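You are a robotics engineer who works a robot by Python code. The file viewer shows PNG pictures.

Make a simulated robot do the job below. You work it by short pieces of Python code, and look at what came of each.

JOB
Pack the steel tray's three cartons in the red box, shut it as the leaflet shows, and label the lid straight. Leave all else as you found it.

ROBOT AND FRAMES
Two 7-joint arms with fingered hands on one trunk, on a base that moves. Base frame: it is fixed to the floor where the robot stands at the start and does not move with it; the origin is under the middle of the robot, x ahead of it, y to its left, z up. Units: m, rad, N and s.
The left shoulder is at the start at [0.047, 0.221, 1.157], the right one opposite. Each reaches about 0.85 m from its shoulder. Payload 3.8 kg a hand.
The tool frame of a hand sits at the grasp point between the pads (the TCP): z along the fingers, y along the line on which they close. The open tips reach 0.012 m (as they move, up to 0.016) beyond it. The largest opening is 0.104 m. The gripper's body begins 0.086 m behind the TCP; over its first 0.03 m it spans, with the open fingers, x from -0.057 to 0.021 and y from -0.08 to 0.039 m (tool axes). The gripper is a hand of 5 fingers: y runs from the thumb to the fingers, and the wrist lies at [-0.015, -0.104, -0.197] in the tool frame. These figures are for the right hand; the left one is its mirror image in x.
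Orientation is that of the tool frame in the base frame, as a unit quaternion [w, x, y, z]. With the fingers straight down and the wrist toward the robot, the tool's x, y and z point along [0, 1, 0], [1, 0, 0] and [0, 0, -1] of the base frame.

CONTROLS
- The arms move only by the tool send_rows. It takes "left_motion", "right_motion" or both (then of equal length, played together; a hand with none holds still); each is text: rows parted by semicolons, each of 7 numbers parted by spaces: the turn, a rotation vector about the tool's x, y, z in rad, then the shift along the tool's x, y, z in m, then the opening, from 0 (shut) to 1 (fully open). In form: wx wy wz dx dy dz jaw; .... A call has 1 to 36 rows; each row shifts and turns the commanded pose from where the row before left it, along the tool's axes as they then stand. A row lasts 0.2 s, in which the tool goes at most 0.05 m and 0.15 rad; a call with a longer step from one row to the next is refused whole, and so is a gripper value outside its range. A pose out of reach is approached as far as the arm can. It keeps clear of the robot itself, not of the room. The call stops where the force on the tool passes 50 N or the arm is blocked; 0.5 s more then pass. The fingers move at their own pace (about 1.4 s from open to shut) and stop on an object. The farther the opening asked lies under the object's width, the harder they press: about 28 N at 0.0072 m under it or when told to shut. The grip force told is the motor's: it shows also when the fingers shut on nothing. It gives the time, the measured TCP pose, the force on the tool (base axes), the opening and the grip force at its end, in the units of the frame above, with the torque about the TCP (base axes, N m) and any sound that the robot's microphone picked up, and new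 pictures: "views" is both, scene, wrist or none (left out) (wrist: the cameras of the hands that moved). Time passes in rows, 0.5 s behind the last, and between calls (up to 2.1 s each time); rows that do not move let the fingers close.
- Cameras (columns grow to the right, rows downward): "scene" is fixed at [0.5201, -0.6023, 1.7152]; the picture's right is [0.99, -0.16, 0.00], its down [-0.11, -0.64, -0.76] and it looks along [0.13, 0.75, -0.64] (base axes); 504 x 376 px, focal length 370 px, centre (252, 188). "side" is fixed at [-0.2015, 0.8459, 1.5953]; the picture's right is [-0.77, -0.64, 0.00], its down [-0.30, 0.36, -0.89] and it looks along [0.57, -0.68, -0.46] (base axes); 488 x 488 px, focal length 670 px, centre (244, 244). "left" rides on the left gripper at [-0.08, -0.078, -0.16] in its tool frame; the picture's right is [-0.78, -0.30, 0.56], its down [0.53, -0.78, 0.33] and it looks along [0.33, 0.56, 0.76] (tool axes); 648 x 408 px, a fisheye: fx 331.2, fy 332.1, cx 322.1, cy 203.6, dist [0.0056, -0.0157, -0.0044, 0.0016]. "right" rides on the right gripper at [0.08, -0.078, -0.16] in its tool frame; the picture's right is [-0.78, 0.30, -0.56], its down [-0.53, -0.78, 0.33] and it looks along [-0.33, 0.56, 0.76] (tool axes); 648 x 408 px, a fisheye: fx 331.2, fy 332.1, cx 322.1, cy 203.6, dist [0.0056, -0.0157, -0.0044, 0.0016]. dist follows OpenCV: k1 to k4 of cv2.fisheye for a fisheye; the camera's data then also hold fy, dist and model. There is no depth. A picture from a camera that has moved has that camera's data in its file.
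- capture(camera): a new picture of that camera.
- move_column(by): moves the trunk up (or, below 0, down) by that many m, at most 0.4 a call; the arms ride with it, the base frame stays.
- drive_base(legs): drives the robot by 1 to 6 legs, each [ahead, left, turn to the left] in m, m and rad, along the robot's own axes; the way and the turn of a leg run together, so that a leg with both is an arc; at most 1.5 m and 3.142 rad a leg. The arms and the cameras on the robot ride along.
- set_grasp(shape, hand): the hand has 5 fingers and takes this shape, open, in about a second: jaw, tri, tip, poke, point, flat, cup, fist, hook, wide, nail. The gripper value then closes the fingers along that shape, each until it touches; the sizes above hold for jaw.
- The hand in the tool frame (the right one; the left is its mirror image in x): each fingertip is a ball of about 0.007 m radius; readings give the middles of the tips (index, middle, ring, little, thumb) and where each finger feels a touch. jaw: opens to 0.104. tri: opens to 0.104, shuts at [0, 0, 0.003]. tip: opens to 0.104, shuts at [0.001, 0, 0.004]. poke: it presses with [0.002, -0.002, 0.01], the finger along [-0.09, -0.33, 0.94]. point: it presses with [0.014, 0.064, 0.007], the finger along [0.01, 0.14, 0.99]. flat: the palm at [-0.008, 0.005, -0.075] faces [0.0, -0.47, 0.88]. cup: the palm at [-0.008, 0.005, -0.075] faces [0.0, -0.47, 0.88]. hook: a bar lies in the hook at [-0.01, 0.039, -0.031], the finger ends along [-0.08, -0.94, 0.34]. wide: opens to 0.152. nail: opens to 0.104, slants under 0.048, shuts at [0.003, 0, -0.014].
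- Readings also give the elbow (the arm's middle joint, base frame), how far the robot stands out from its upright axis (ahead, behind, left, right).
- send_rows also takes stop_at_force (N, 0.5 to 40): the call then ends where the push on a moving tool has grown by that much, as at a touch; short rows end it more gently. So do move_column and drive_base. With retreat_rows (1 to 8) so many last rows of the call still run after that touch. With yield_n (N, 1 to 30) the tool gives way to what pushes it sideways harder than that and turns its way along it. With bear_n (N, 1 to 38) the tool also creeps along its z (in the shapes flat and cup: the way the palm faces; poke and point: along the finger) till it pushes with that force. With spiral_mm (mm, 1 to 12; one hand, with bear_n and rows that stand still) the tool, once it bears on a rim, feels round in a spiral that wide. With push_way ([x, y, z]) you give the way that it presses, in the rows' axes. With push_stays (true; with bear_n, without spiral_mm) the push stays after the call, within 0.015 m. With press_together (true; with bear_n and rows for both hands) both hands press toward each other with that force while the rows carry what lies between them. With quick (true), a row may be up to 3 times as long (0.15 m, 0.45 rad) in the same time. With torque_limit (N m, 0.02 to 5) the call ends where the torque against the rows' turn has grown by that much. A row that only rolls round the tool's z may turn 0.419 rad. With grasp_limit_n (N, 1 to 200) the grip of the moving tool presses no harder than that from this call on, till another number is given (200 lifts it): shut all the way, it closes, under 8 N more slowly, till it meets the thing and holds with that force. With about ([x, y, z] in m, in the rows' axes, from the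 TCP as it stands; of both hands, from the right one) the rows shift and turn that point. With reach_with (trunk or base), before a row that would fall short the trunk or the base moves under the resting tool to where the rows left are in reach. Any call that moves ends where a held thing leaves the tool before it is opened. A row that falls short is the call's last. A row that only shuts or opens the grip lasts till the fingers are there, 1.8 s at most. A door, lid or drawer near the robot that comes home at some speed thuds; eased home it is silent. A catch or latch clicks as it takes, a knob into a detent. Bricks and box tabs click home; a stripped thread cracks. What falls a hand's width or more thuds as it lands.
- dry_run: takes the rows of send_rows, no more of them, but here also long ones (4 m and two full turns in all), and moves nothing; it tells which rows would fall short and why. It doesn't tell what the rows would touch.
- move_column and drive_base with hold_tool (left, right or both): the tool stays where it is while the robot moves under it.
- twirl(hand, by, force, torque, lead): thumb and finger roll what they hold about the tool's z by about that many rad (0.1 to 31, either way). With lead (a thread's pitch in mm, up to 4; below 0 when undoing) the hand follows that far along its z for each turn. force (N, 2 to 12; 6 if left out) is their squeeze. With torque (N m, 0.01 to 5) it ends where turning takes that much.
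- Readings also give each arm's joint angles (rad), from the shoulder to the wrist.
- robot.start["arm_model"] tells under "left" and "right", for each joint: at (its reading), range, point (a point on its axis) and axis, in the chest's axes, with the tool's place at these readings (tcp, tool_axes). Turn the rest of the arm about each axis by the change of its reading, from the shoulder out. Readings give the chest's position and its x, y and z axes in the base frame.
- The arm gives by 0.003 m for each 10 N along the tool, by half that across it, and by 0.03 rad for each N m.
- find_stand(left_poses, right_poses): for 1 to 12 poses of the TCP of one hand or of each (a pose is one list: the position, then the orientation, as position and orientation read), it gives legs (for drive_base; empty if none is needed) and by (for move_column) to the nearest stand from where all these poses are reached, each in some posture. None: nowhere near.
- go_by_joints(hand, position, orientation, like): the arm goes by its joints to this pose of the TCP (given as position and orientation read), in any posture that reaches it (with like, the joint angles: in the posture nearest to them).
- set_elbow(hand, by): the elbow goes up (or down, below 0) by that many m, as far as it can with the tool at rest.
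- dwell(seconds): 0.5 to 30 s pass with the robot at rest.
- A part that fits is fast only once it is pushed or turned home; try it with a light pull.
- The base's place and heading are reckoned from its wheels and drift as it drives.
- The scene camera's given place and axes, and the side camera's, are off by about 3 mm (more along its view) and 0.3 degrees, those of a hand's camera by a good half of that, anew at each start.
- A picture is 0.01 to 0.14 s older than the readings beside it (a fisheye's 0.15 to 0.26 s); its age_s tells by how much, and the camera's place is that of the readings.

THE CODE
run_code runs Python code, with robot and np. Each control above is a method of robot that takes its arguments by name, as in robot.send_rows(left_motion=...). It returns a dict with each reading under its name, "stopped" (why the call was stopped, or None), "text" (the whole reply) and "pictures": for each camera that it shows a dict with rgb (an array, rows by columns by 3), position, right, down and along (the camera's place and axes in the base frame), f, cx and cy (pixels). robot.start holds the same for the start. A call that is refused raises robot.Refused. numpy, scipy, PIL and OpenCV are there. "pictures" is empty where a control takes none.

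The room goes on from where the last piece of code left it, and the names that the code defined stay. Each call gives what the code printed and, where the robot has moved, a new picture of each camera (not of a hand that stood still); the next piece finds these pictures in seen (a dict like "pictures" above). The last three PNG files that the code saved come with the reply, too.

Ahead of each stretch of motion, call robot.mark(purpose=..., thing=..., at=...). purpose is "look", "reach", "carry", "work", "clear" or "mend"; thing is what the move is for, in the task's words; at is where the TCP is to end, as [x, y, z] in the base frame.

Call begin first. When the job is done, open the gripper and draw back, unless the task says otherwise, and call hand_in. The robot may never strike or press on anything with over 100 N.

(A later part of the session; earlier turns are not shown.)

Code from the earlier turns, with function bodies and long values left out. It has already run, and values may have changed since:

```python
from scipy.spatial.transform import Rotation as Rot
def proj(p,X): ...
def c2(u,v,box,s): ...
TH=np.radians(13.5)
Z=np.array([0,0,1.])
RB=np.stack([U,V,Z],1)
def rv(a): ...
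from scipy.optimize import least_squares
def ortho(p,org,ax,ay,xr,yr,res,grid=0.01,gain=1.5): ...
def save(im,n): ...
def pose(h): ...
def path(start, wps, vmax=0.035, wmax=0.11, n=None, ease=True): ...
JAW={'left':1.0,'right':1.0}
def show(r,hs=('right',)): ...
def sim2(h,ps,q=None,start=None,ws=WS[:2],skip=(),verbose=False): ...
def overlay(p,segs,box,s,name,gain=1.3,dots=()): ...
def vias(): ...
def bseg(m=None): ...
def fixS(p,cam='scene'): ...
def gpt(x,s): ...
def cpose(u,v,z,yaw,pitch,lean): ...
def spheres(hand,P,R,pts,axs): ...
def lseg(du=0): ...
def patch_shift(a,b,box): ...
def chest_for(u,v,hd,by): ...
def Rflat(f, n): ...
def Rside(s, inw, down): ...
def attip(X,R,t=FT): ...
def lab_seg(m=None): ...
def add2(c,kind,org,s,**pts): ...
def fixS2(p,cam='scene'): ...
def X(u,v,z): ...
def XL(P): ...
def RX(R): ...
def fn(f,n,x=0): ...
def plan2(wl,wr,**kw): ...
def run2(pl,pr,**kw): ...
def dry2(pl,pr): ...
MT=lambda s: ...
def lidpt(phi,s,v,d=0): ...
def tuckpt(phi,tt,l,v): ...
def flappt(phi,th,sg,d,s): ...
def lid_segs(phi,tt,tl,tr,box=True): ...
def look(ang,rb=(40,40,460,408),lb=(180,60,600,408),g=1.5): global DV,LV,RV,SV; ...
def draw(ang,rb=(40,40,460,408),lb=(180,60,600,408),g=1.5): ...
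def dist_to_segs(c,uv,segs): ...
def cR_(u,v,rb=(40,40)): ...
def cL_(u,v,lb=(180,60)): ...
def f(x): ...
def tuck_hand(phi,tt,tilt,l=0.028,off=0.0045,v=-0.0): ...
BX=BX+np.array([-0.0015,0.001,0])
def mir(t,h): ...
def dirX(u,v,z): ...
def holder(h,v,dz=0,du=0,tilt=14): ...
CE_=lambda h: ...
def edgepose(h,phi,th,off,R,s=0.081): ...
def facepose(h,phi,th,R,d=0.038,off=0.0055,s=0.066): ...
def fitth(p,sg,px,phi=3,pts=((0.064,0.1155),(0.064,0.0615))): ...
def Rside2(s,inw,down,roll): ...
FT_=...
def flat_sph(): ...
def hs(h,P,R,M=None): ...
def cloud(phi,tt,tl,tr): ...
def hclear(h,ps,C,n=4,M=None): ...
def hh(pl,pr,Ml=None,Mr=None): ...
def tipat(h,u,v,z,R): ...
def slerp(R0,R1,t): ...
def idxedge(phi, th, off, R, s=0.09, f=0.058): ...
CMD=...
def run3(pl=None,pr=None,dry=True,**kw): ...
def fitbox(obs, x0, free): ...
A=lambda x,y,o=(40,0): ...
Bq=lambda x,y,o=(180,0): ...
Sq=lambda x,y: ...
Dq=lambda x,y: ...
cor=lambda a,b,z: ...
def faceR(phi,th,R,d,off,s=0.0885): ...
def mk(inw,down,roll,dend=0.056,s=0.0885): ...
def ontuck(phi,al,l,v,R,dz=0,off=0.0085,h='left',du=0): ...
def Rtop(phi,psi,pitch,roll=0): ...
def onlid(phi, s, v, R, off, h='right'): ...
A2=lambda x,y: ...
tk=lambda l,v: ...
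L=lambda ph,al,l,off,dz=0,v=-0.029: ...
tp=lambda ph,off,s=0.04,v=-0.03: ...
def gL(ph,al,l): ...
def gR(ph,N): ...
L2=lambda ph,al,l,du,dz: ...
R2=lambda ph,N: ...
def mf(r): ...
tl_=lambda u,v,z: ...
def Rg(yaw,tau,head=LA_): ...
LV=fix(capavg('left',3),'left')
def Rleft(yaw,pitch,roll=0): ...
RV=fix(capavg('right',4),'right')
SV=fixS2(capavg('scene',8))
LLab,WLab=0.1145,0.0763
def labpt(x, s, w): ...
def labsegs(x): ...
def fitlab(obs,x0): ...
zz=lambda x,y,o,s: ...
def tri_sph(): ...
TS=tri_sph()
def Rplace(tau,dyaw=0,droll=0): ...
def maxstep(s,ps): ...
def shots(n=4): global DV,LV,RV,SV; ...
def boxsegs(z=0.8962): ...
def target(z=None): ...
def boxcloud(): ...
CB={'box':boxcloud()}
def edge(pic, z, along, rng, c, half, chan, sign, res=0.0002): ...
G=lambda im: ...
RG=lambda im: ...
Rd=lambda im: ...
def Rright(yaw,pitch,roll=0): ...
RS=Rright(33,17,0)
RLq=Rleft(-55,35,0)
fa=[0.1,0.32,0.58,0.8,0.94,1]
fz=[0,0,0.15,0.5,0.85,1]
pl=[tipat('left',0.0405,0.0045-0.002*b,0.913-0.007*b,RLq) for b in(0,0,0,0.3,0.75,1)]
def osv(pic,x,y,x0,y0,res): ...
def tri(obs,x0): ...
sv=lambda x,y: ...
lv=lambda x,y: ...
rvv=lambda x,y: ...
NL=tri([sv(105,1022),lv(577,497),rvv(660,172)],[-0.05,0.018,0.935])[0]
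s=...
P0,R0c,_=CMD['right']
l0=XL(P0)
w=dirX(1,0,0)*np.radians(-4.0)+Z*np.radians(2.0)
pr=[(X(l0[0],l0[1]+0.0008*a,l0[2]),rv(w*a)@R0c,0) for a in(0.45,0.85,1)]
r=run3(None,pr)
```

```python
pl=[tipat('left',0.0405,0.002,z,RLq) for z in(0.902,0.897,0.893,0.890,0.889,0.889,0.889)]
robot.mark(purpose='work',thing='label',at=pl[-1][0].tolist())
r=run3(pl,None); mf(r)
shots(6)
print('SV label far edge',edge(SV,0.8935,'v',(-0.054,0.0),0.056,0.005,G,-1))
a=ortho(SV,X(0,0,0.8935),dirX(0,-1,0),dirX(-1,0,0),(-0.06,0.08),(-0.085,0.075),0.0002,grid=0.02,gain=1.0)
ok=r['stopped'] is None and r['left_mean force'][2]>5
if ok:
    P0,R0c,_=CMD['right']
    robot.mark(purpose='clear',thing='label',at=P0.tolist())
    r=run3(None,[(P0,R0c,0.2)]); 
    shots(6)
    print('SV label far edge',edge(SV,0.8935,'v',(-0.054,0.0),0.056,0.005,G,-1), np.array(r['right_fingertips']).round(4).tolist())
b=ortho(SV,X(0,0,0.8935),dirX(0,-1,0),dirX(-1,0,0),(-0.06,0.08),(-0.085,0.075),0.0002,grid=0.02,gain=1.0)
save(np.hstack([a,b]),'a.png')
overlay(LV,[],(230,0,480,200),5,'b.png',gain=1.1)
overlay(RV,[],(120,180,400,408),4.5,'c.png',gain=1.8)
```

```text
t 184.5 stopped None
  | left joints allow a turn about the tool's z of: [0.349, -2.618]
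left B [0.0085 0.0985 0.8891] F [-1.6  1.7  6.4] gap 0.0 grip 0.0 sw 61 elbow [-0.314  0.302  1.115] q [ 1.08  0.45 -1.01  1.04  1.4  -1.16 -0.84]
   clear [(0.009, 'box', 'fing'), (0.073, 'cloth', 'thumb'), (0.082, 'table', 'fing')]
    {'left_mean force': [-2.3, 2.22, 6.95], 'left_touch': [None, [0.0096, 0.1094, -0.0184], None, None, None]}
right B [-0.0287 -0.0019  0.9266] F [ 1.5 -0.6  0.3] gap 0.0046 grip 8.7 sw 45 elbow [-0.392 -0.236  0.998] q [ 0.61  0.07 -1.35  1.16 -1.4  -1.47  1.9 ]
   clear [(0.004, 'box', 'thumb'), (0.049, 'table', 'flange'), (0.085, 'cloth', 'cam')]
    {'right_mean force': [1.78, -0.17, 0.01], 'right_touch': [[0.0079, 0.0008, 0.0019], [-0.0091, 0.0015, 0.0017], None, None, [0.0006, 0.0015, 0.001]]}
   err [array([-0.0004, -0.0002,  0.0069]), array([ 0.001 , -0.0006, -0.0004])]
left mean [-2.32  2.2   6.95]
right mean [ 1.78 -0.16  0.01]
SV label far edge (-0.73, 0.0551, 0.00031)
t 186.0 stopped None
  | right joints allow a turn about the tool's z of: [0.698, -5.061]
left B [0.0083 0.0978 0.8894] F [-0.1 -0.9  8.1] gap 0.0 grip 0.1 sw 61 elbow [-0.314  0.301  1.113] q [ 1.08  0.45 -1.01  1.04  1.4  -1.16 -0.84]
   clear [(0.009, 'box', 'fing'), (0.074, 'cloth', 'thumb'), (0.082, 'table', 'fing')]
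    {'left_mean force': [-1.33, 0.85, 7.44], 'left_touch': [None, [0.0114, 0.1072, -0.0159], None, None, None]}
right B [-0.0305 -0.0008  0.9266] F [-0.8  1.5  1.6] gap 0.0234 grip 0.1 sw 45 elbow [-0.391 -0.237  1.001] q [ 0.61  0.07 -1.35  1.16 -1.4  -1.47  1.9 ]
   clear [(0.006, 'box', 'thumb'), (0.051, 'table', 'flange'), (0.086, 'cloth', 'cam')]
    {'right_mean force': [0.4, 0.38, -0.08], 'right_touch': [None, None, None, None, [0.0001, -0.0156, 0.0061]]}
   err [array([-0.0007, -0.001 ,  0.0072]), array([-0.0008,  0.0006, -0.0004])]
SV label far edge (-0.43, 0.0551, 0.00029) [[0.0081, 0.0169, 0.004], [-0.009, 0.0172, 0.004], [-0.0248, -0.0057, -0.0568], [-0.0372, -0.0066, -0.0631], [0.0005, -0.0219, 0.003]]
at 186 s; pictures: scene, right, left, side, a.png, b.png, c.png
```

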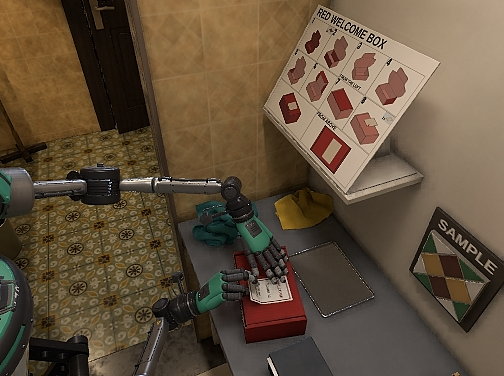

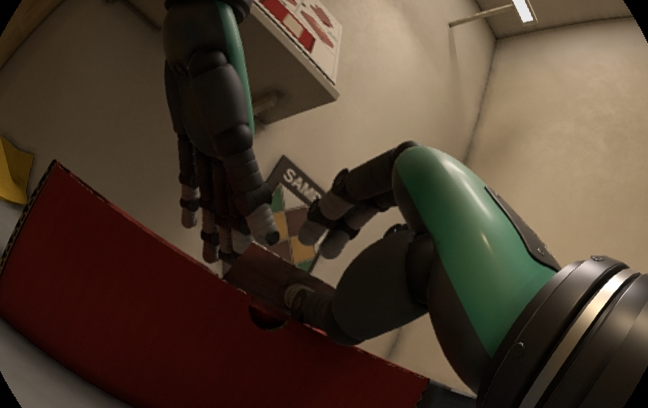

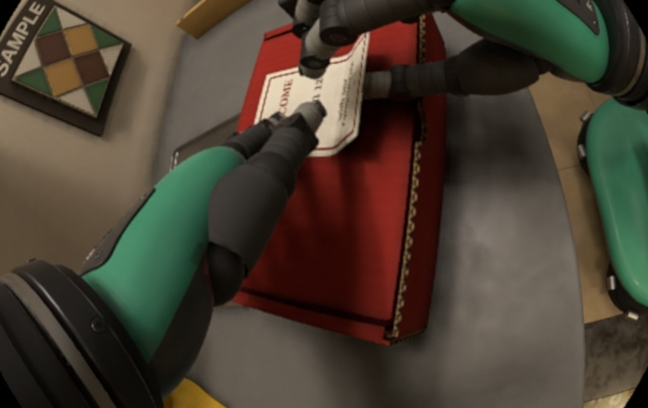

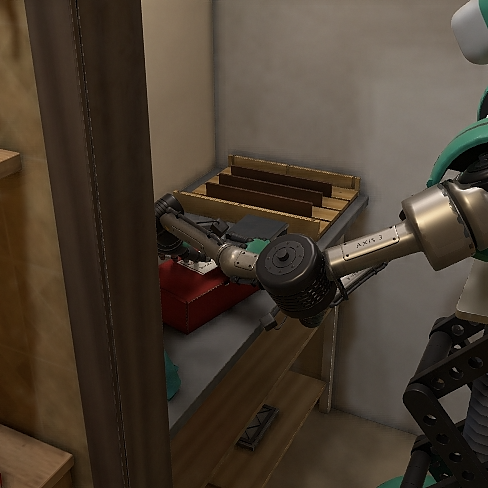

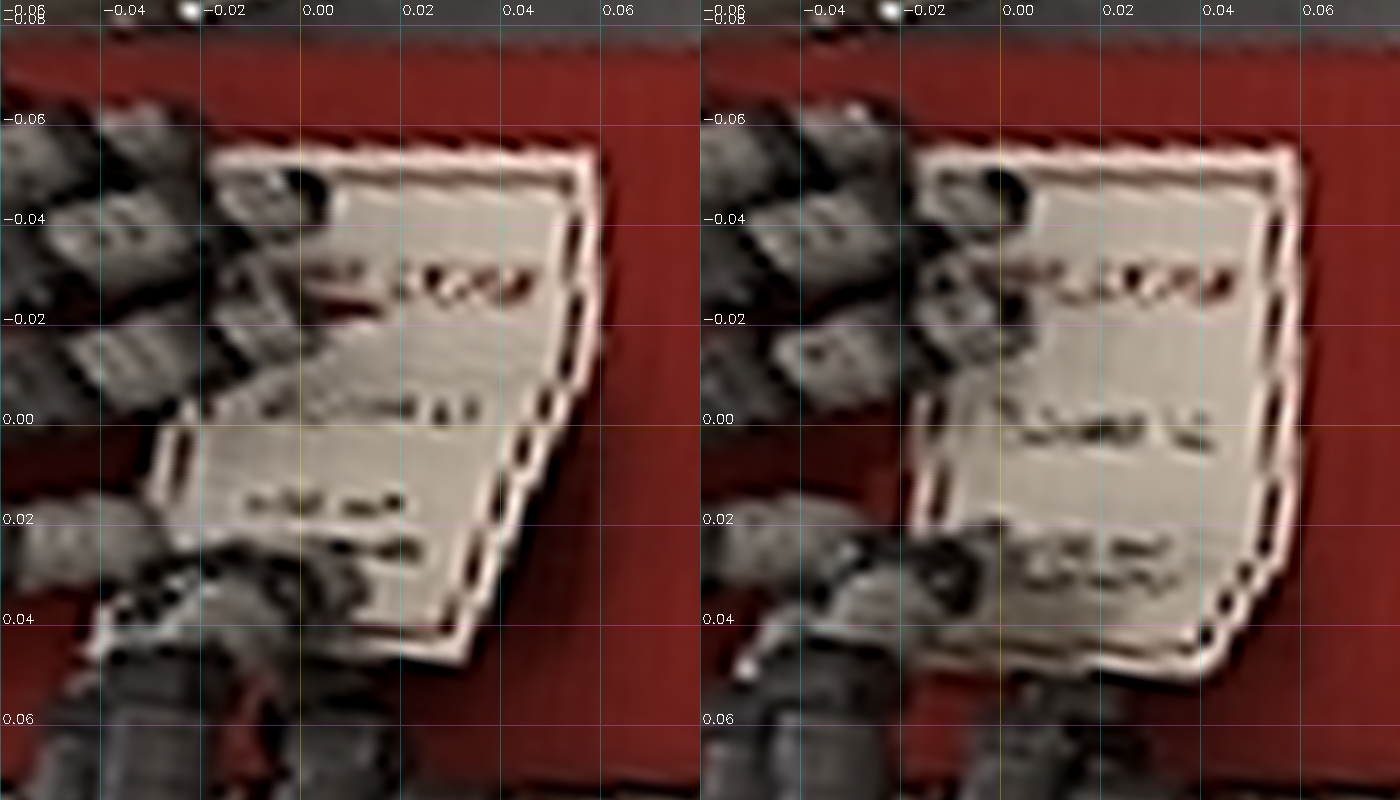

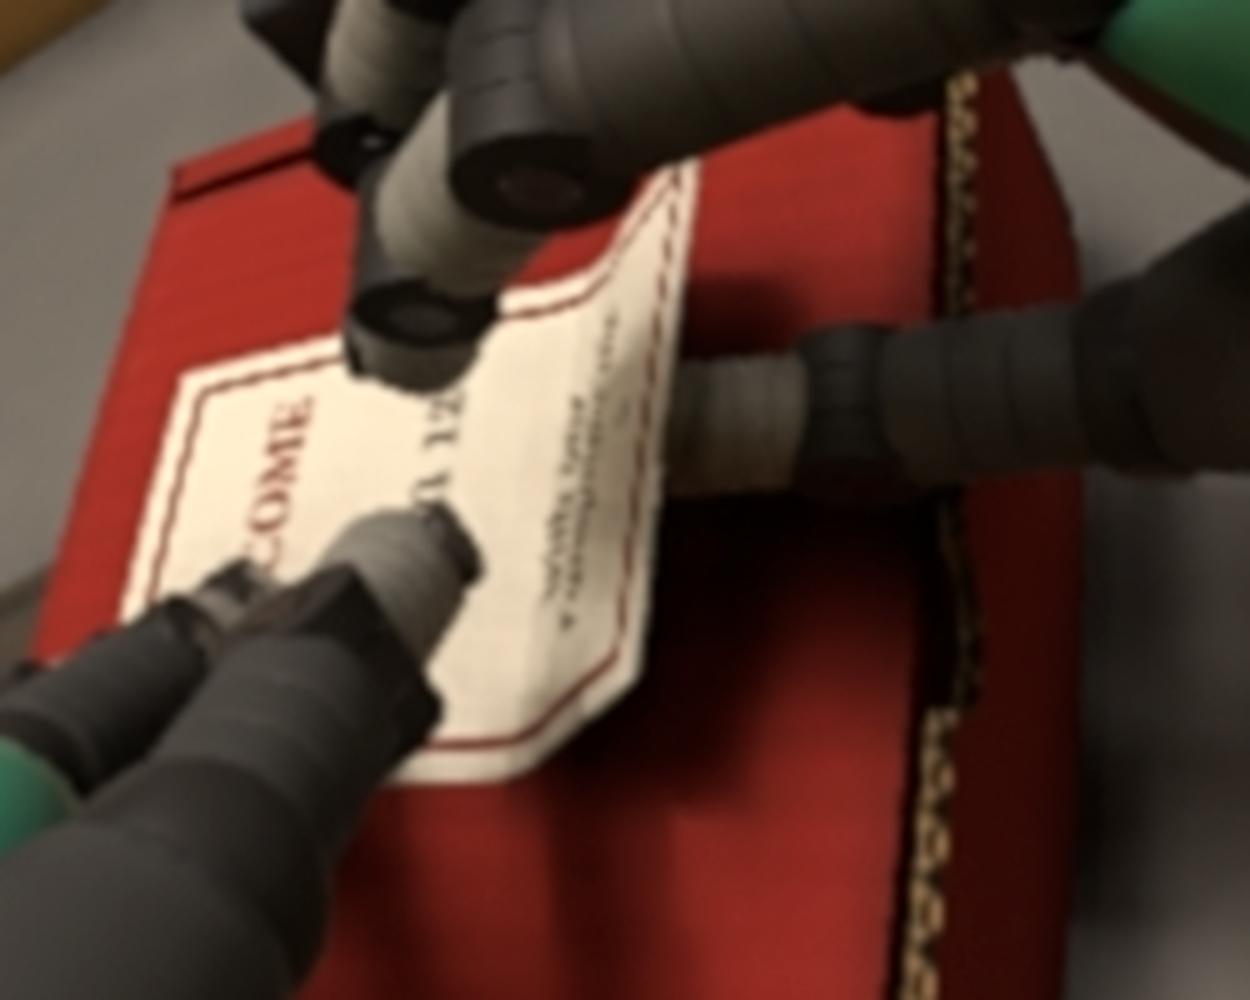

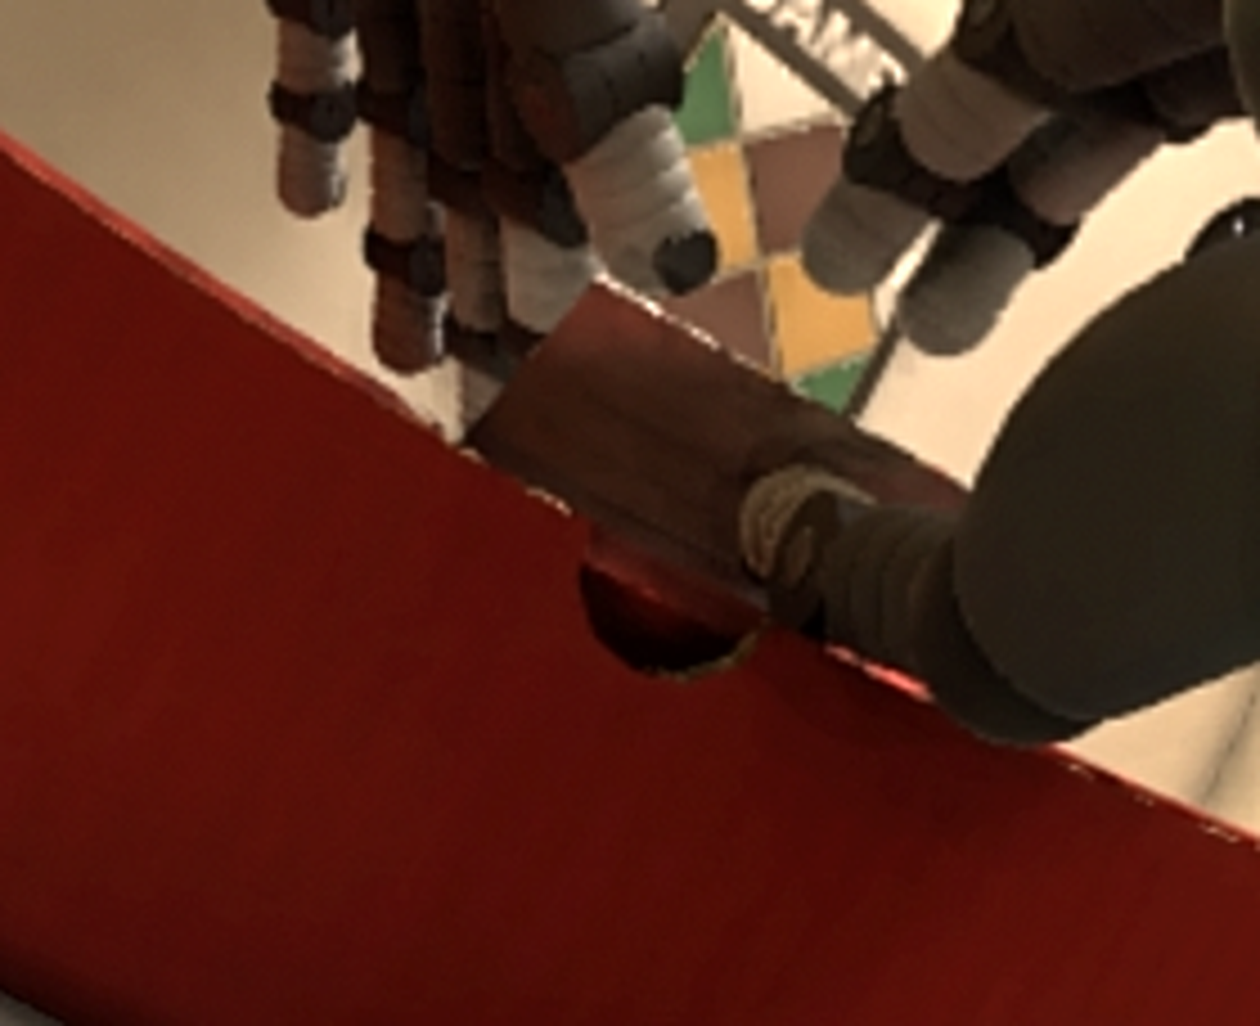

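```python
P0,R0c,_=CMD['right']; l0=XL(P0)
pr=[(X(l0[0]-d,l0[1],l0[2]),R0c,0.2) for d in(0.002,0.005,0.008,0.010,0.010,0.010)]
robot.mark(purpose='clear',thing='label',at=pr[-1][0].tolist())
r=run3(None,pr); mf(r)
shots(6)
print('SV label far edge',edge(SV,0.8935,'v',(-0.054,0.0),0.056,0.005,G,-1))
save(ortho(SV,X(0,0,0.8935),dirX(0,-1,0),dirX(-1,0,0),(-0.06,0.08),(-0.085,0.085),0.0002,grid=0.02,gain=1.0),'a.png')
overlay(LV,[],(230,0,480,200),5,'b.png',gain=1.1)
overlay(RV,[],(120,180,400,408),4.5,'c.png',gain=1.8)
```

```text
t 187.6 stopped None
  | right joints allow a turn about the tool's z of: [0.698, -5.236]
left B [0.0079 0.0959 0.89  ] F [-0.2 -0.4  8.2] gap 0.0 grip 0.0 sw 61 elbow [-0.314  0.301  1.113] q [ 1.08  0.45 -1.01  1.04  1.4  -1.16 -0.84]
   clear [(0.011, 'box', 'fing'), (0.075, 'cloth', 'thumb'), (0.084, 'table', 'fing')]
    {'left_mean force': [-0.73, 0.1, 7.99], 'left_touch': [None, [0.011, 0.1068, -0.015], None, None, None]}
right B [-0.0402  0.0018  0.9267] F [ 0.1  0.8 -0.5] gap 0.0231 grip 0.1 sw 44 elbow [-0.397 -0.234  0.996] q [ 0.6   0.08 -1.35  1.19 -1.4  -1.49  1.88]
   clear [(0.014, 'box', 'thumb'), (0.055, 'table', 'flange'), (0.092, 'cloth', 'cam')]
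    {'right_mean force': [-0.15, -0.09, 0.08]}
   err [array([-0.001 , -0.0028,  0.0078]), array([-0.0007,  0.0008, -0.0003])]
left mean [-0.73  0.09  7.99]
right mean [-0.15 -0.09  0.08]
SV label far edge (-0.51, 0.0551, 0.00027)
at 188 s; pictures: scene, right, side, a.png, b.png, c.png
```

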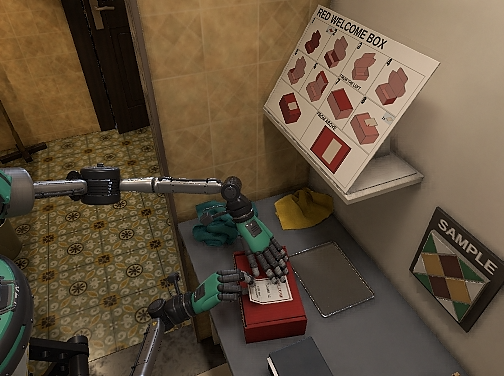

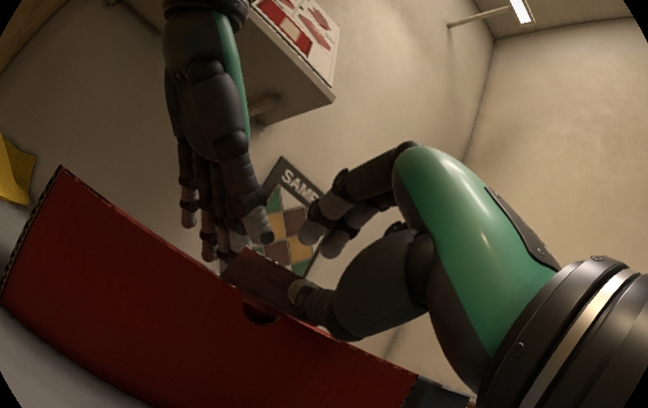

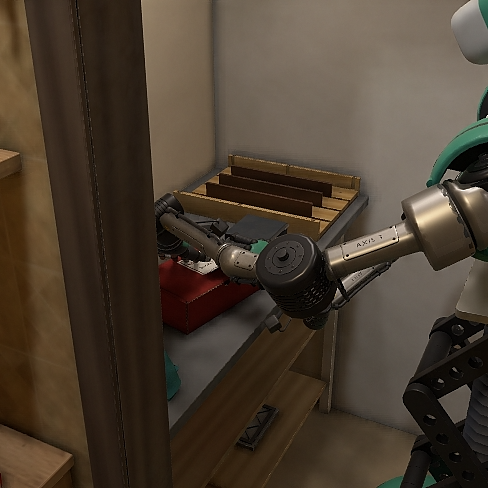

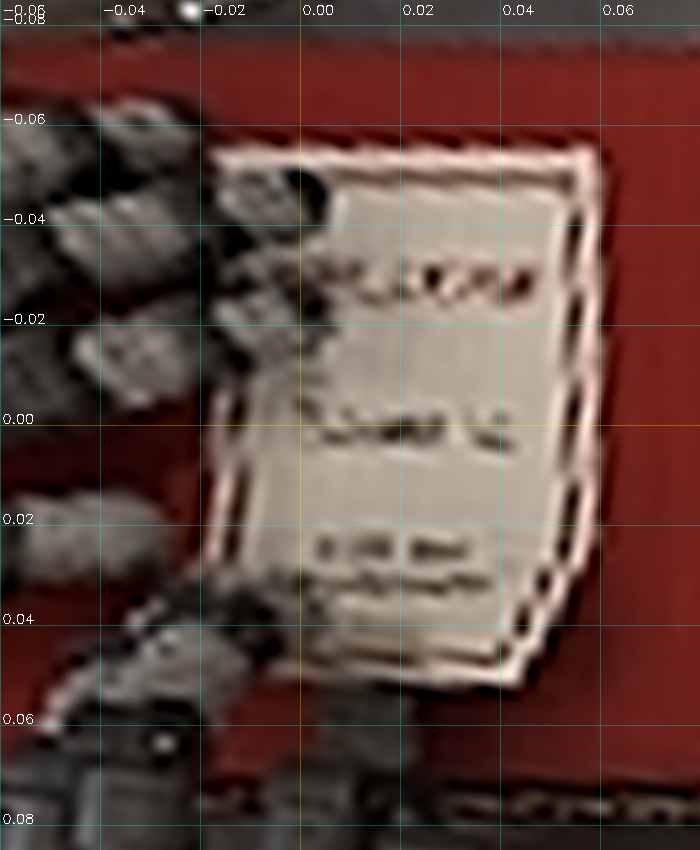

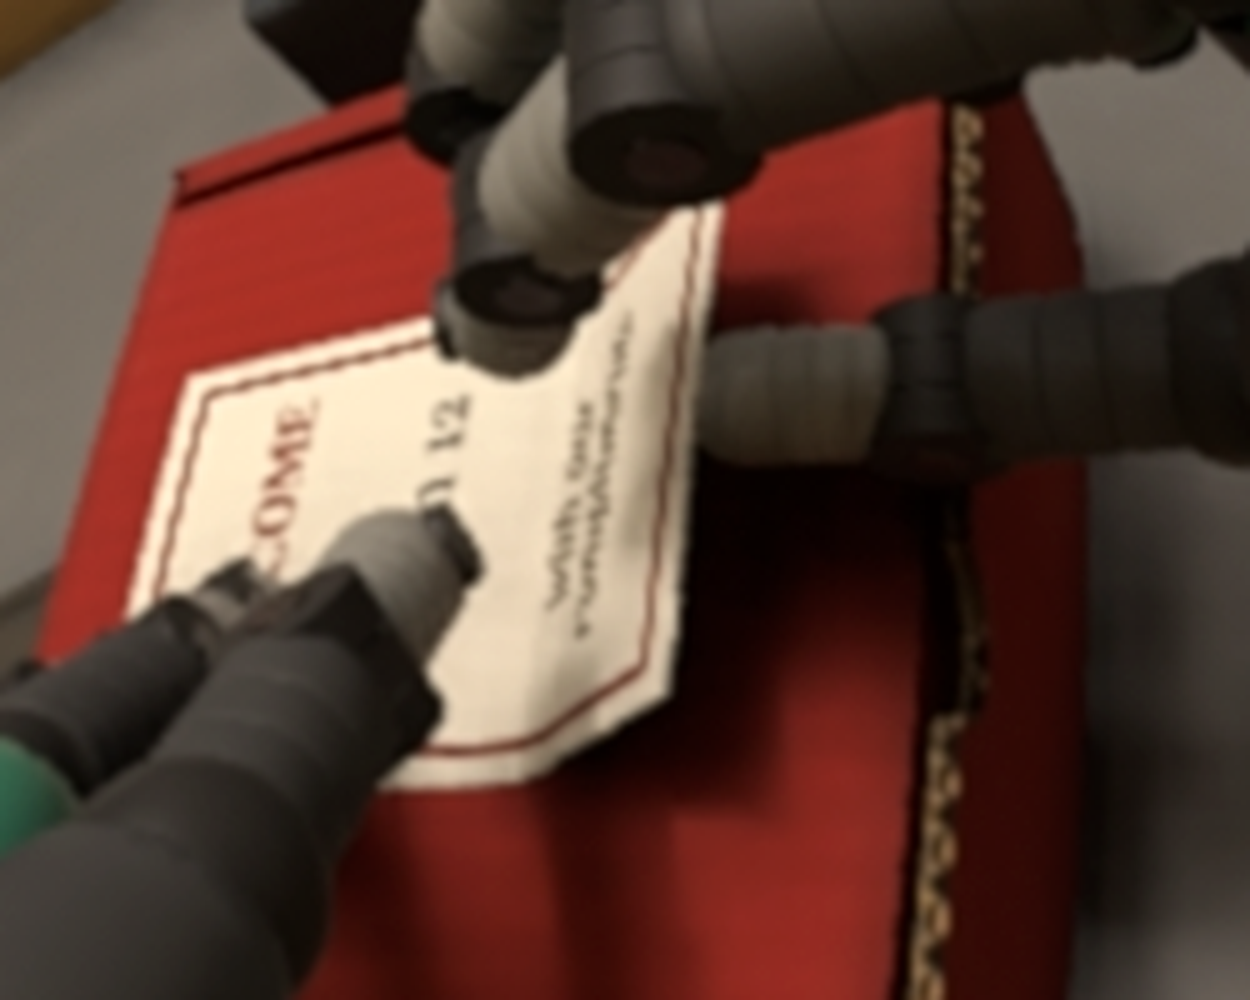

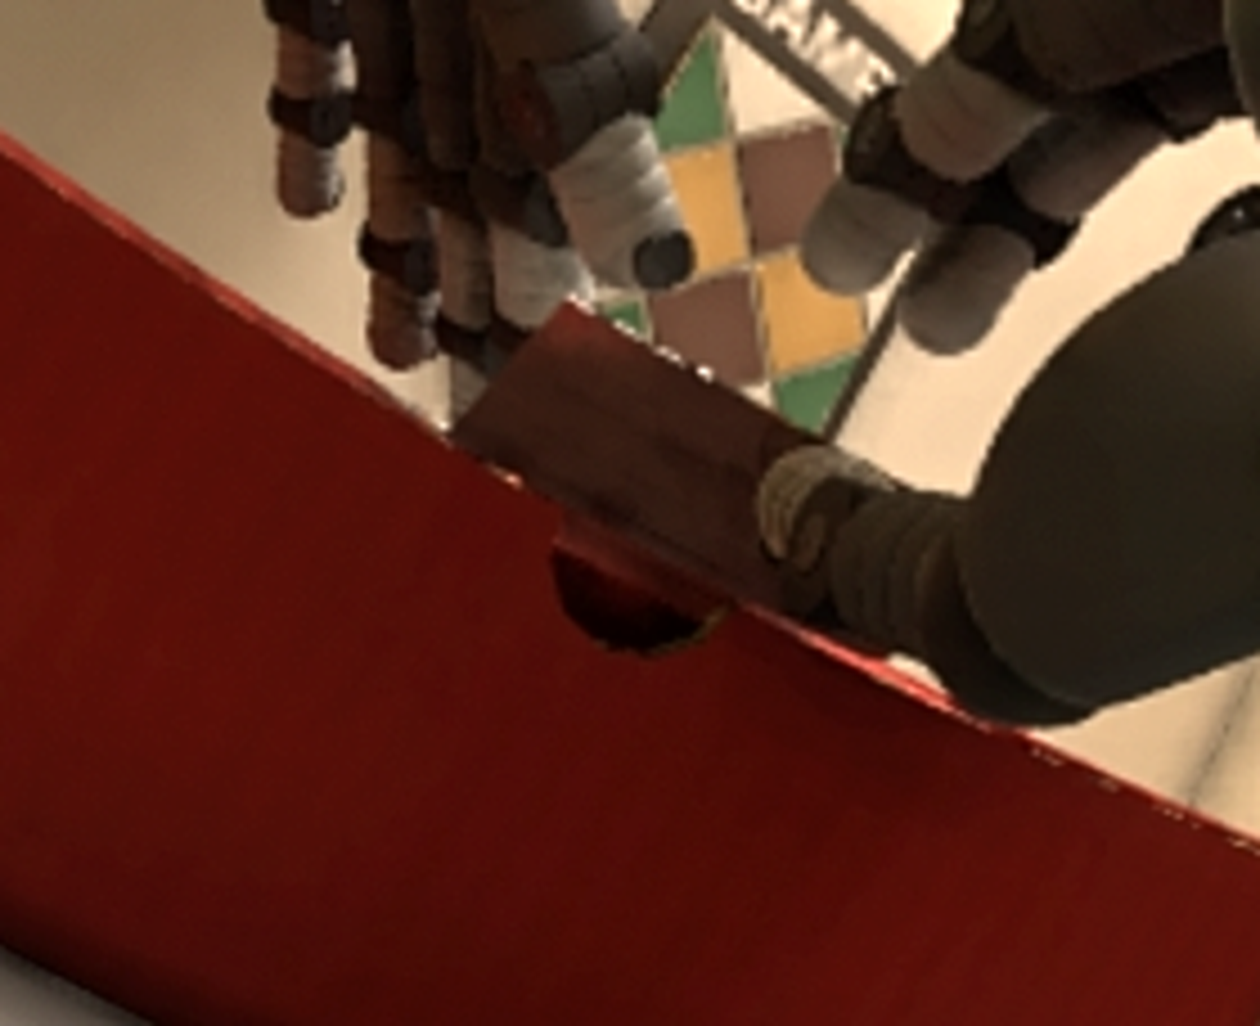

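```python
P0,R0c,_=CMD['right']; l0=XL(P0); PL=(pose('left')[0],pose('left')[1],1)
pr=path(CMD['right'],[(X(-0.078,-0.024,0.929),R0c,0.2),(X(-0.102,-0.045,0.941),slerp(R0c,RS,0.25),0.2),(X(-0.105,-0.088,0.945),slerp(R0c,RS,0.8),0.25)],vmax=0.02)
print(len(pr),maxstep(CMD['right'],pr),hh([PL]*len(pr),pr,None,TS),hclear('right',pr,CB,M=TS))
print('flat at end',hh([PL],pr[-1:]),hclear('right',pr[-1:],CB),XL(pr[-1][0]+pr[-1][1]@FT_[1]).round(3))
q1=sim2('right',pr,skip=('box',))
robot.mark(purpose='clear',thing='label',at=pr[-1][0].tolist())
r=run3(None,pr)
shots(6)
print('SV label far edge',edge(SV,0.8935,'v',(-0.054,0.0),0.056,0.005,G,-1))
save(ortho(SV,X(0,0,0.8935),dirX(0,-1,0),dirX(-1,0,0),(-0.06,0.08),(-0.085,0.085),0.0002,grid=0.02,gain=1.0),'a.png')
overlay(LV,[],(230,0,480,200),5,'b.png',gain=1.1)
```

```text
12 (np.float64(0.015), 0.132) (0.024, 'thumb', 'fing', 0) [(0.0138, 'box', 'thumb', 0)]
flat at end (0.07, 'thumb', 'index', 0) [(0.1029, 'box', 'index', 0)] [-0.022 -0.055  1.005]
  sim right sw 43 42 50 50 q2max 0.61 q4 1.22 2.12 q6 -1.53 miss 0.0 [(0.06, 'table', 'flange', 0), (0.082, 'table', 'thumb', 2), (0.101, 'cloth', 'cam', 0)]
  sim right sw 43 42 55 55 q2max 0.65 q4 1.22 2.12 q6 -1.53 miss 0.0 [(0.06, 'table', 'flange', 0), (0.082, 'table', 'thumb', 2), (0.101, 'cloth', 'cam', 0)]
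t 191.0 stopped None
  | right joints allow a turn about the tool's z of: [1.571, -4.363]
left B [0.0077 0.096  0.8901] F [-1.1  0.7  8.2] gap 0.0 grip 0.1 sw 61 elbow [-0.314  0.301  1.113] q [ 1.08  0.45 -1.01  1.04  1.4  -1.16 -0.84]
   clear [(0.011, 'box', 'fing'), (0.075, 'cloth', 'thumb'), (0.084, 'table', 'fing')]
    {'left_touch': [None, [0.0117, 0.1075, -0.0151], None, None, None]}
right B [-0.1024 -0.0497  0.9447] F [0.2 0.1 0.2] gap 0.0274 grip 0.1 sw 51 elbow [-0.41  -0.393  1.037] q [ 0.61  0.62 -1.07  2.11 -0.1  -1.21  1.02]
   clear [(0.082, 'box', 'fing'), (0.113, 'disp', 'fing'), (0.132, 'table', 'thumb')]
   err [array([-0.0012, -0.0027,  0.0079]), array([ 0.0026,  0.    , -0.0003])]
SV label far edge (-0.58, 0.0551, 0.00029)
at 191 s; pictures: scene, right, side, a.png, b.png
```

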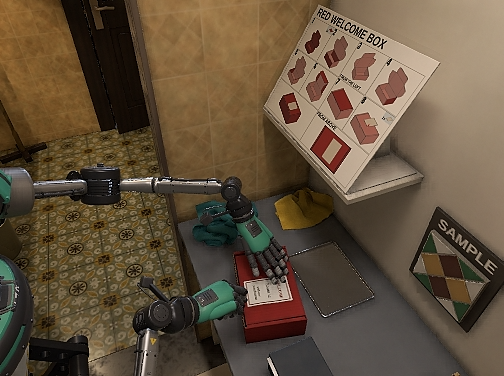

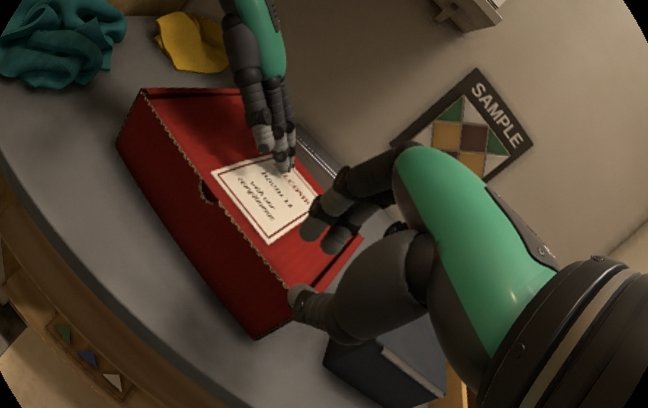

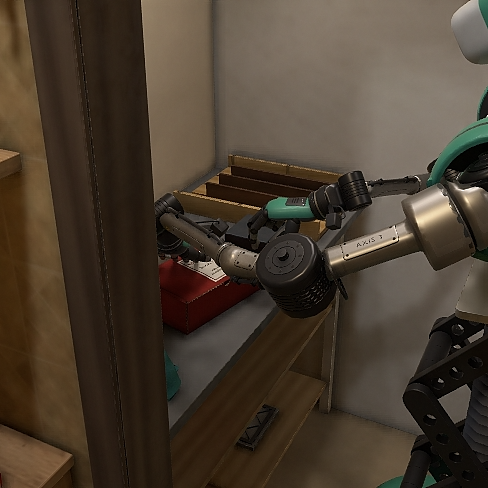

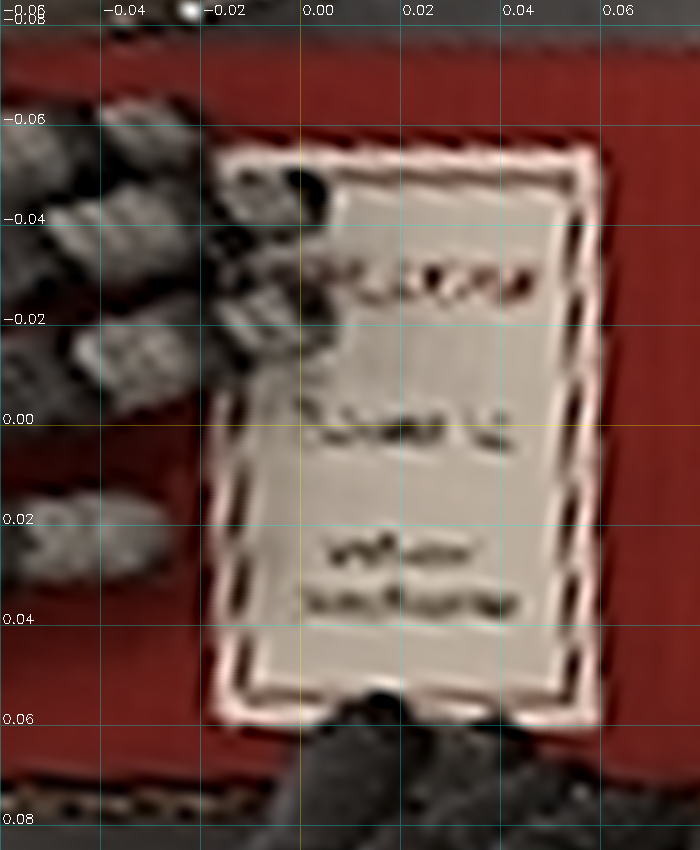

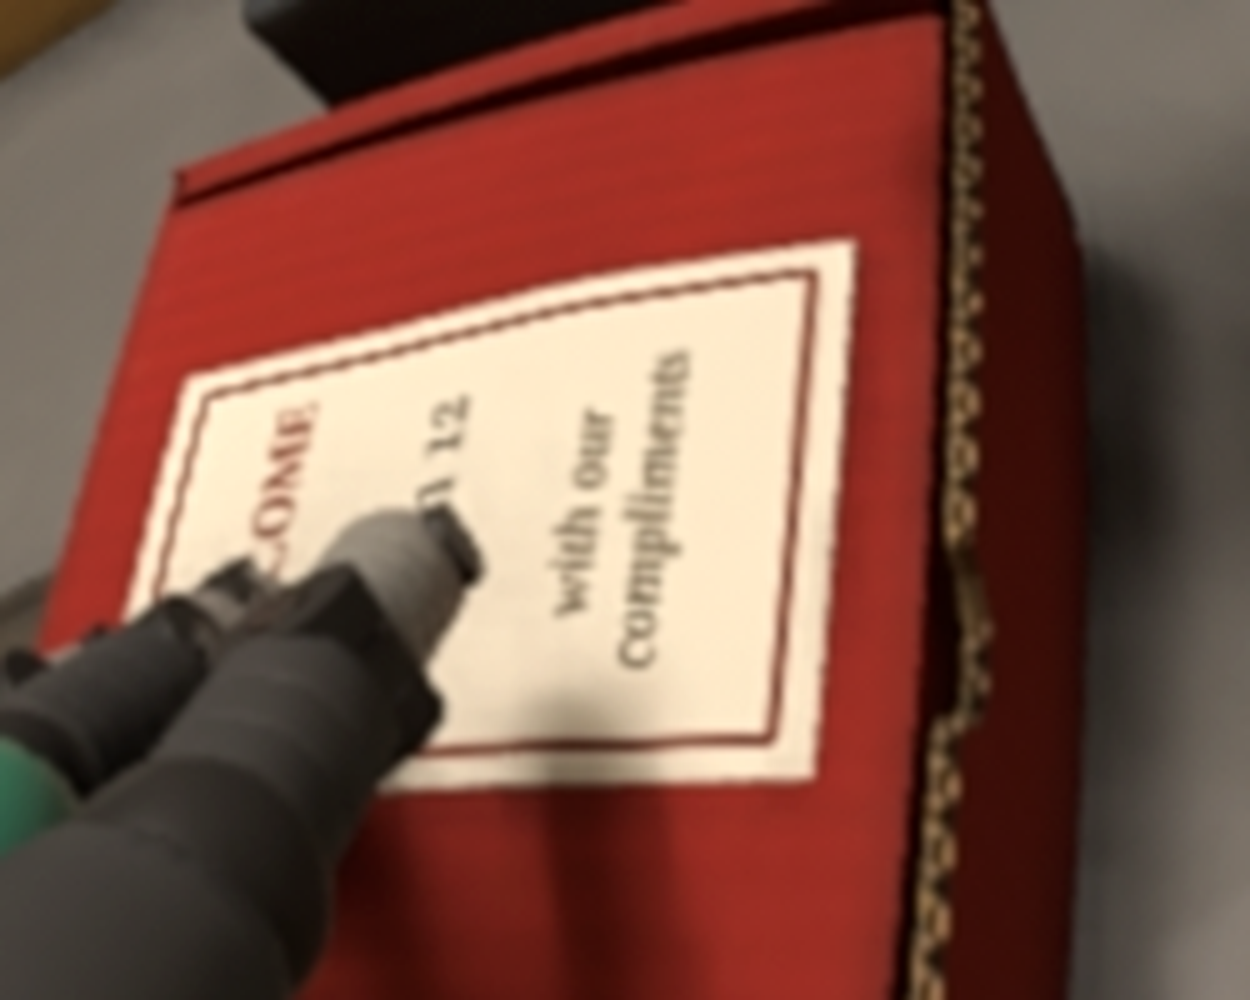

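```python
tgt=tipat('right',0.044,-0.039,0.892,RS)
robot.mark(purpose='reach',thing='label',at=tgt[0].tolist())
r=robot.set_grasp(shape='flat',hand='right'); show(r,('right',)); CMD['right']=(CMD['right'][0],CMD['right'][1],1); JAW['right']=1
app=path(CMD['right'],[tipat('right',0.032,-0.047,0.935,RS),tipat('right',0.043,-0.040,0.906,RS)],vmax=0.028)
app+=[tipat('right',0.044,-0.039,z,RS) for z in(0.901,0.897,0.894,0.892,0.892,0.892)]
print(len(app),maxstep(CMD['right'],app),hh([PL]*len(app),app),hclear('right',app[:-5],CB)); sim2('right',app,skip=('box',))
r=run3(None,app); mf(r)
shots(6)
save(ortho(SV,X(0,0,0.8935),dirX(0,-1,0),dirX(-1,0,0),(-0.14,0.14),(-0.10,0.10),0.00025,grid=0.02,gain=1.1),'a.png')
overlay(LV,[],(230,0,480,200),5,'b.png',gain=1.1)
```

```text
t 191.9 stopped None
right B [-0.1024 -0.0497  0.945 ] F [-0.2 -0.3 -1.1] gap 0.0961 grip 0.0 sw 51 elbow [-0.41  -0.393  1.037] q [ 0.61  0.62 -1.07  2.11 -0.1  -1.21  1.02]
   clear [(0.082, 'box', 'fing'), (0.113, 'disp', 'fing'), (0.132, 'table', 'thumb')]
11 (np.float64(0.027), 0.111) (0.005, 'index', 'index', 5) [(-0.0014, 'box', 'middle', 5)]
  sim right sw 53 53 55 55 q2max 0.62 q4 1.69 2.05 q6 -1.16 miss 0.0 [(0.046, 'table', 'thumb', 8), (0.052, 'disp', 'fing', 7), (0.052, 'disp', 'palm', 8)]
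  sim right sw 53 53 55 55 q2max 0.63 q4 1.69 2.05 q6 -1.16 miss 0.0 [(0.046, 'table', 'thumb', 8), (0.052, 'disp', 'fing', 7), (0.052, 'disp', 'palm', 8)]
t 194.6 stopped None
  | right joints allow a turn about the tool's z of: [2.618, -2.443]
left B [0.0074 0.0958 0.8902] F [-0.1 -0.7  7.8] gap 0.0 grip 0.0 sw 61 elbow [-0.312  0.304  1.117] q [ 1.08  0.45 -1.01  1.04  1.4  -1.16 -0.84]
   clear [(0.009, 'box', 'fing'), (0.074, 'cloth', 'thumb'), (0.082, 'table', 'fing')]
    {'left_mean force': [0.63, -0.42, 7.75], 'left_touch': [None, [0.0105, 0.108, -0.0148], None, None, None]}
right B [-0.0456 -0.0601  0.8566] F [-1.4 -0.1  5.1] gap 0.0 grip 0.0 sw 56 elbow [-0.386 -0.377  1.045] q [ 0.7   0.55 -1.07  1.69  0.24 -0.91  0.81]
   clear [(-0.011, 'box', 'fing'), (0.048, 'table', 'thumb'), (0.052, 'disp', 'fing')]
    {'right_mean force': [-1.08, -0.79, 4.55], 'right_touch': [None, [-0.01, 0.1074, -0.0167], [-0.0324, 0.0979, -0.0187], None, None]}
   err [array([-0.0016, -0.0029,  0.008 ]), array([0.001 , 0.0001, 0.0042])]
left mean [ 0.63 -0.42  7.75]
right mean [-1.07 -0.8   4.55]
at 195 s; pictures: scene, right, side, a.png, b.png
```

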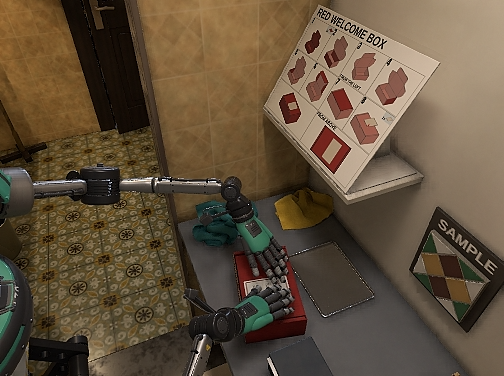

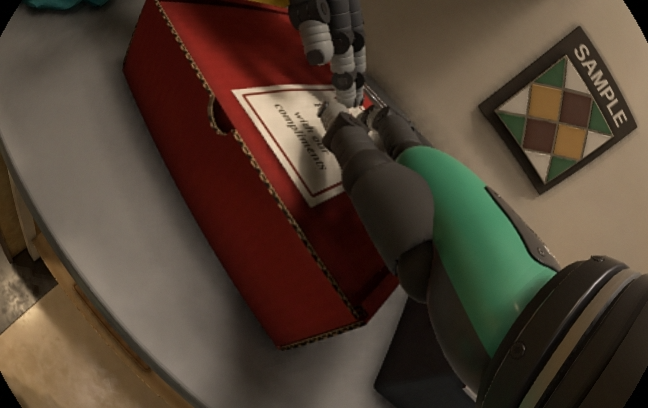

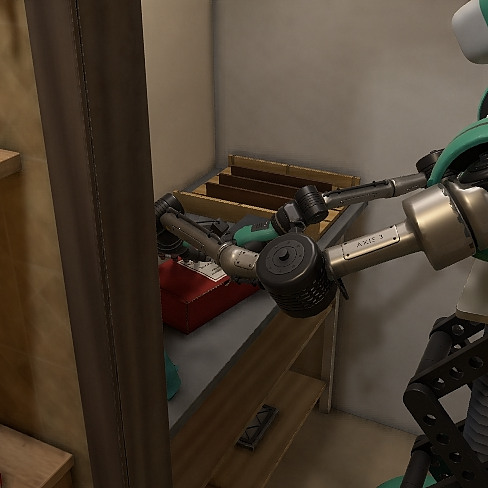

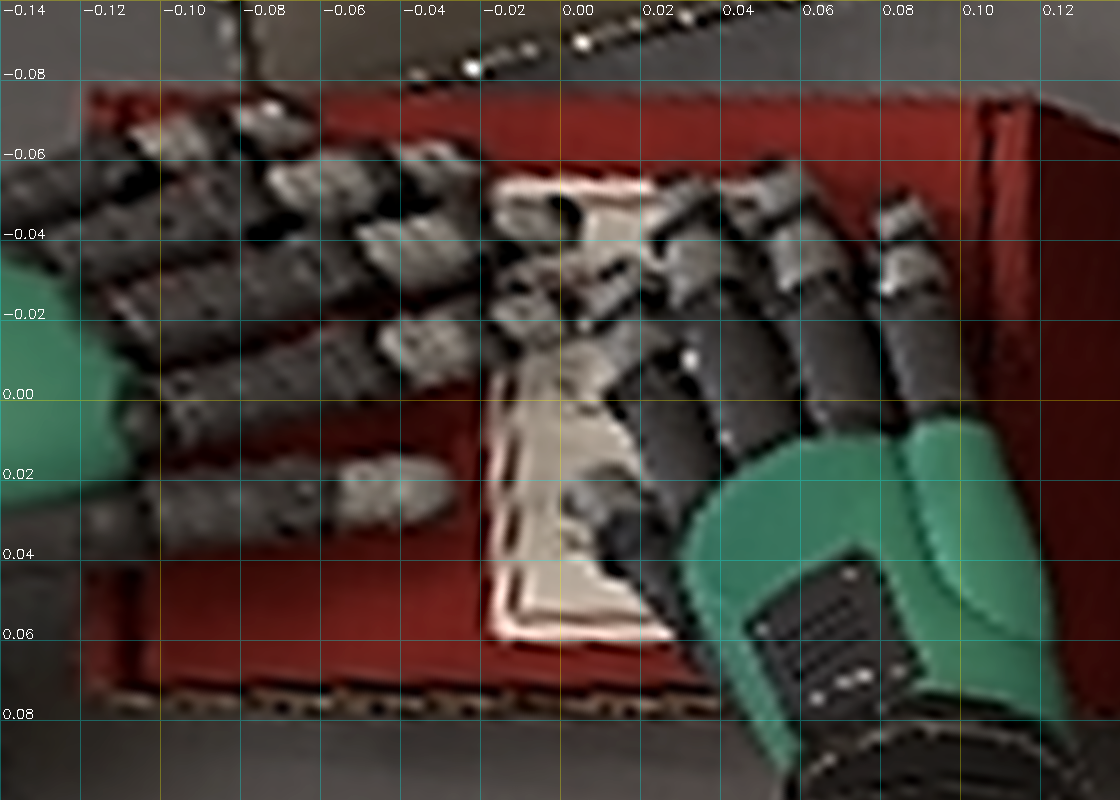

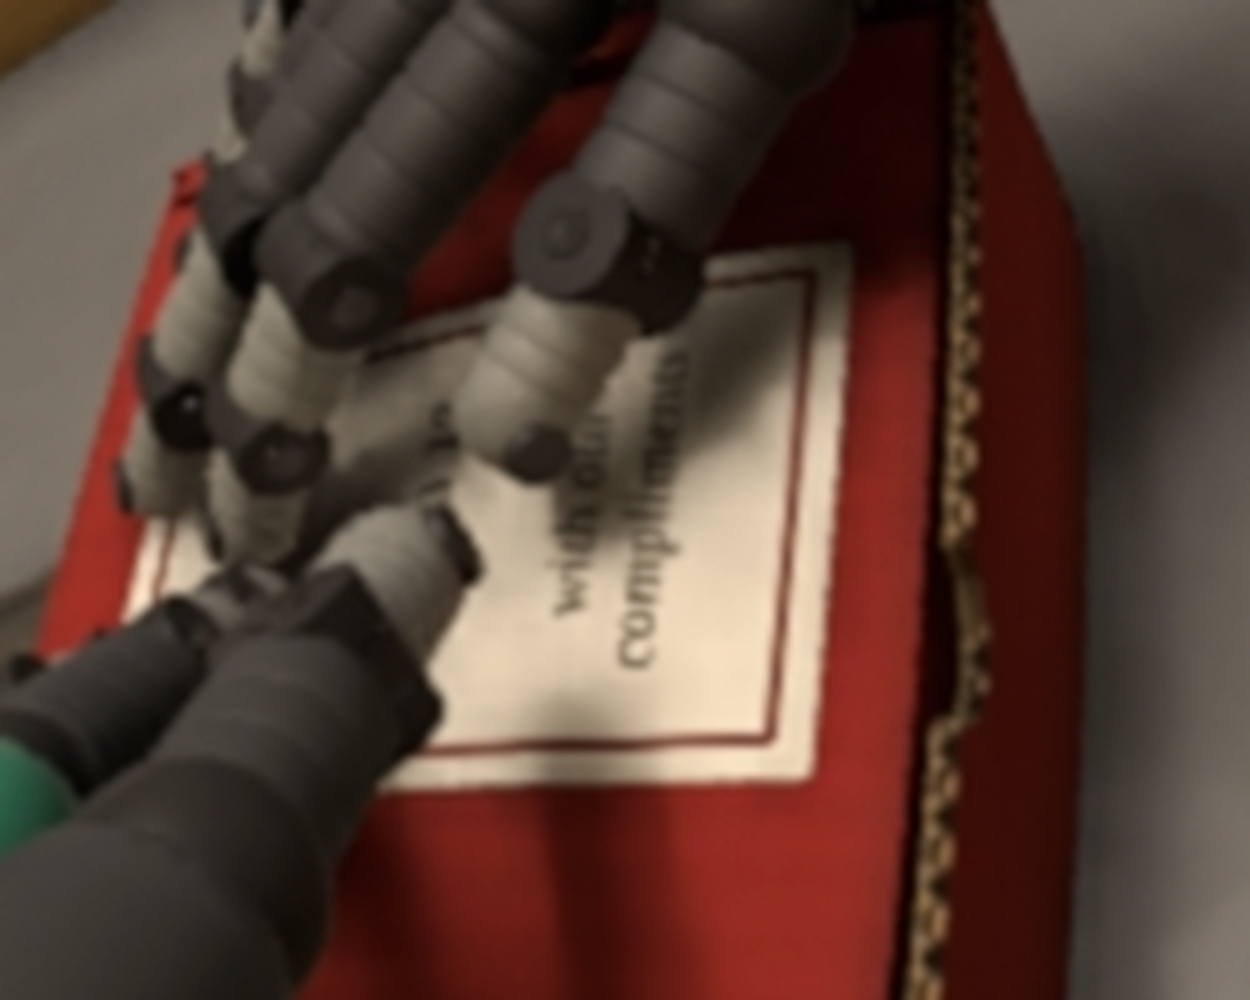

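```python
RS2=Rright(33,17,-4)
print([(XL(tipat('right',0,0,0,R)[0]+R@t)).round(4).tolist() for R in(RS2,) for t in FT_])
LV0=LV
pr=[tipat('right',u,v,z,slerp(RS,RS2,a)) for u,v,z,a in[(0.044,-0.0395,0.8905,0.3),(0.0435,-0.040,0.889,0.6),(0.040,-0.040,0.8885,0.9),(0.034,-0.040,0.8885,1),(0.028,-0.0395,0.8885,1)]]
print(hh([PL]*len(pr),pr))
robot.mark(purpose='work',thing='label',at=tipat('right',-0.052,-0.022,0.887,RS2)[0].tolist())
r=run3(None,pr); print(r['right_touch'], XL(pose('right')[0]+pose('right')[1]@np.array(r['right_fingertips'][1])).round(4))
shots(6)
save(ortho(SV,X(0,0,0.8935),dirX(0,-1,0),dirX(-1,0,0),(-0.14,0.14),(-0.10,0.10),0.00025,grid=0.02,gain=1.1),'a.png')
overlay(LV,[],(230,0,480,200),5,'b.png',gain=1.1)
```

```text
[[-0.0217, 0.0133, 0.0019], [0.0, 0.0, 0.0], [0.005, -0.0233, 0.0041], [-0.0035, -0.054, 0.0131], [-0.0731, 0.0133, 0.0144]]
(0.009, 'index', 'index', 0)
t 196.1 stopped None
  | right joints allow a turn about the tool's z of: [2.967, -3.316]
left B [0.0077 0.0959 0.8905] F [-0.1 -0.1  7.9] gap 0.0 grip 0.1 sw 61 elbow [-0.312  0.304  1.117] q [ 1.08  0.45 -1.01  1.04  1.4  -1.16 -0.84]
   clear [(0.009, 'box', 'fing'), (0.075, 'cloth', 'thumb'), (0.082, 'table', 'fing')]
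    {'left_touch': [None, [0.0112, 0.1072, -0.0147], None, None, None]}
right B [-0.057  -0.0608  0.8557] F [ 2.2 -0.3 10.3] gap 0.0 grip 0.0 sw 56 elbow [-0.389 -0.381  1.041] q [ 0.67  0.56 -1.08  1.74  0.16 -0.95  0.82]
   clear [(-0.011, 'box', 'fing'), (0.047, 'table', 'thumb'), (0.054, 'disp', 'fing')]
    {'right_touch': [[0.0111, 0.0963, -0.0203], [-0.0118, 0.107, -0.0169], [-0.0313, 0.0954, -0.0172], None, None]}
   err [array([-0.0012, -0.0029,  0.0083]), array([0.0039, 0.0006, 0.0074])]
[[0.0111, 0.0963, -0.0203], [-0.0118, 0.107, -0.0169], [-0.0313, 0.0954, -0.0172], None, None] [ 0.0336 -0.0391  0.9008]
at 196 s; pictures: scene, right, side, a.png, b.png
```

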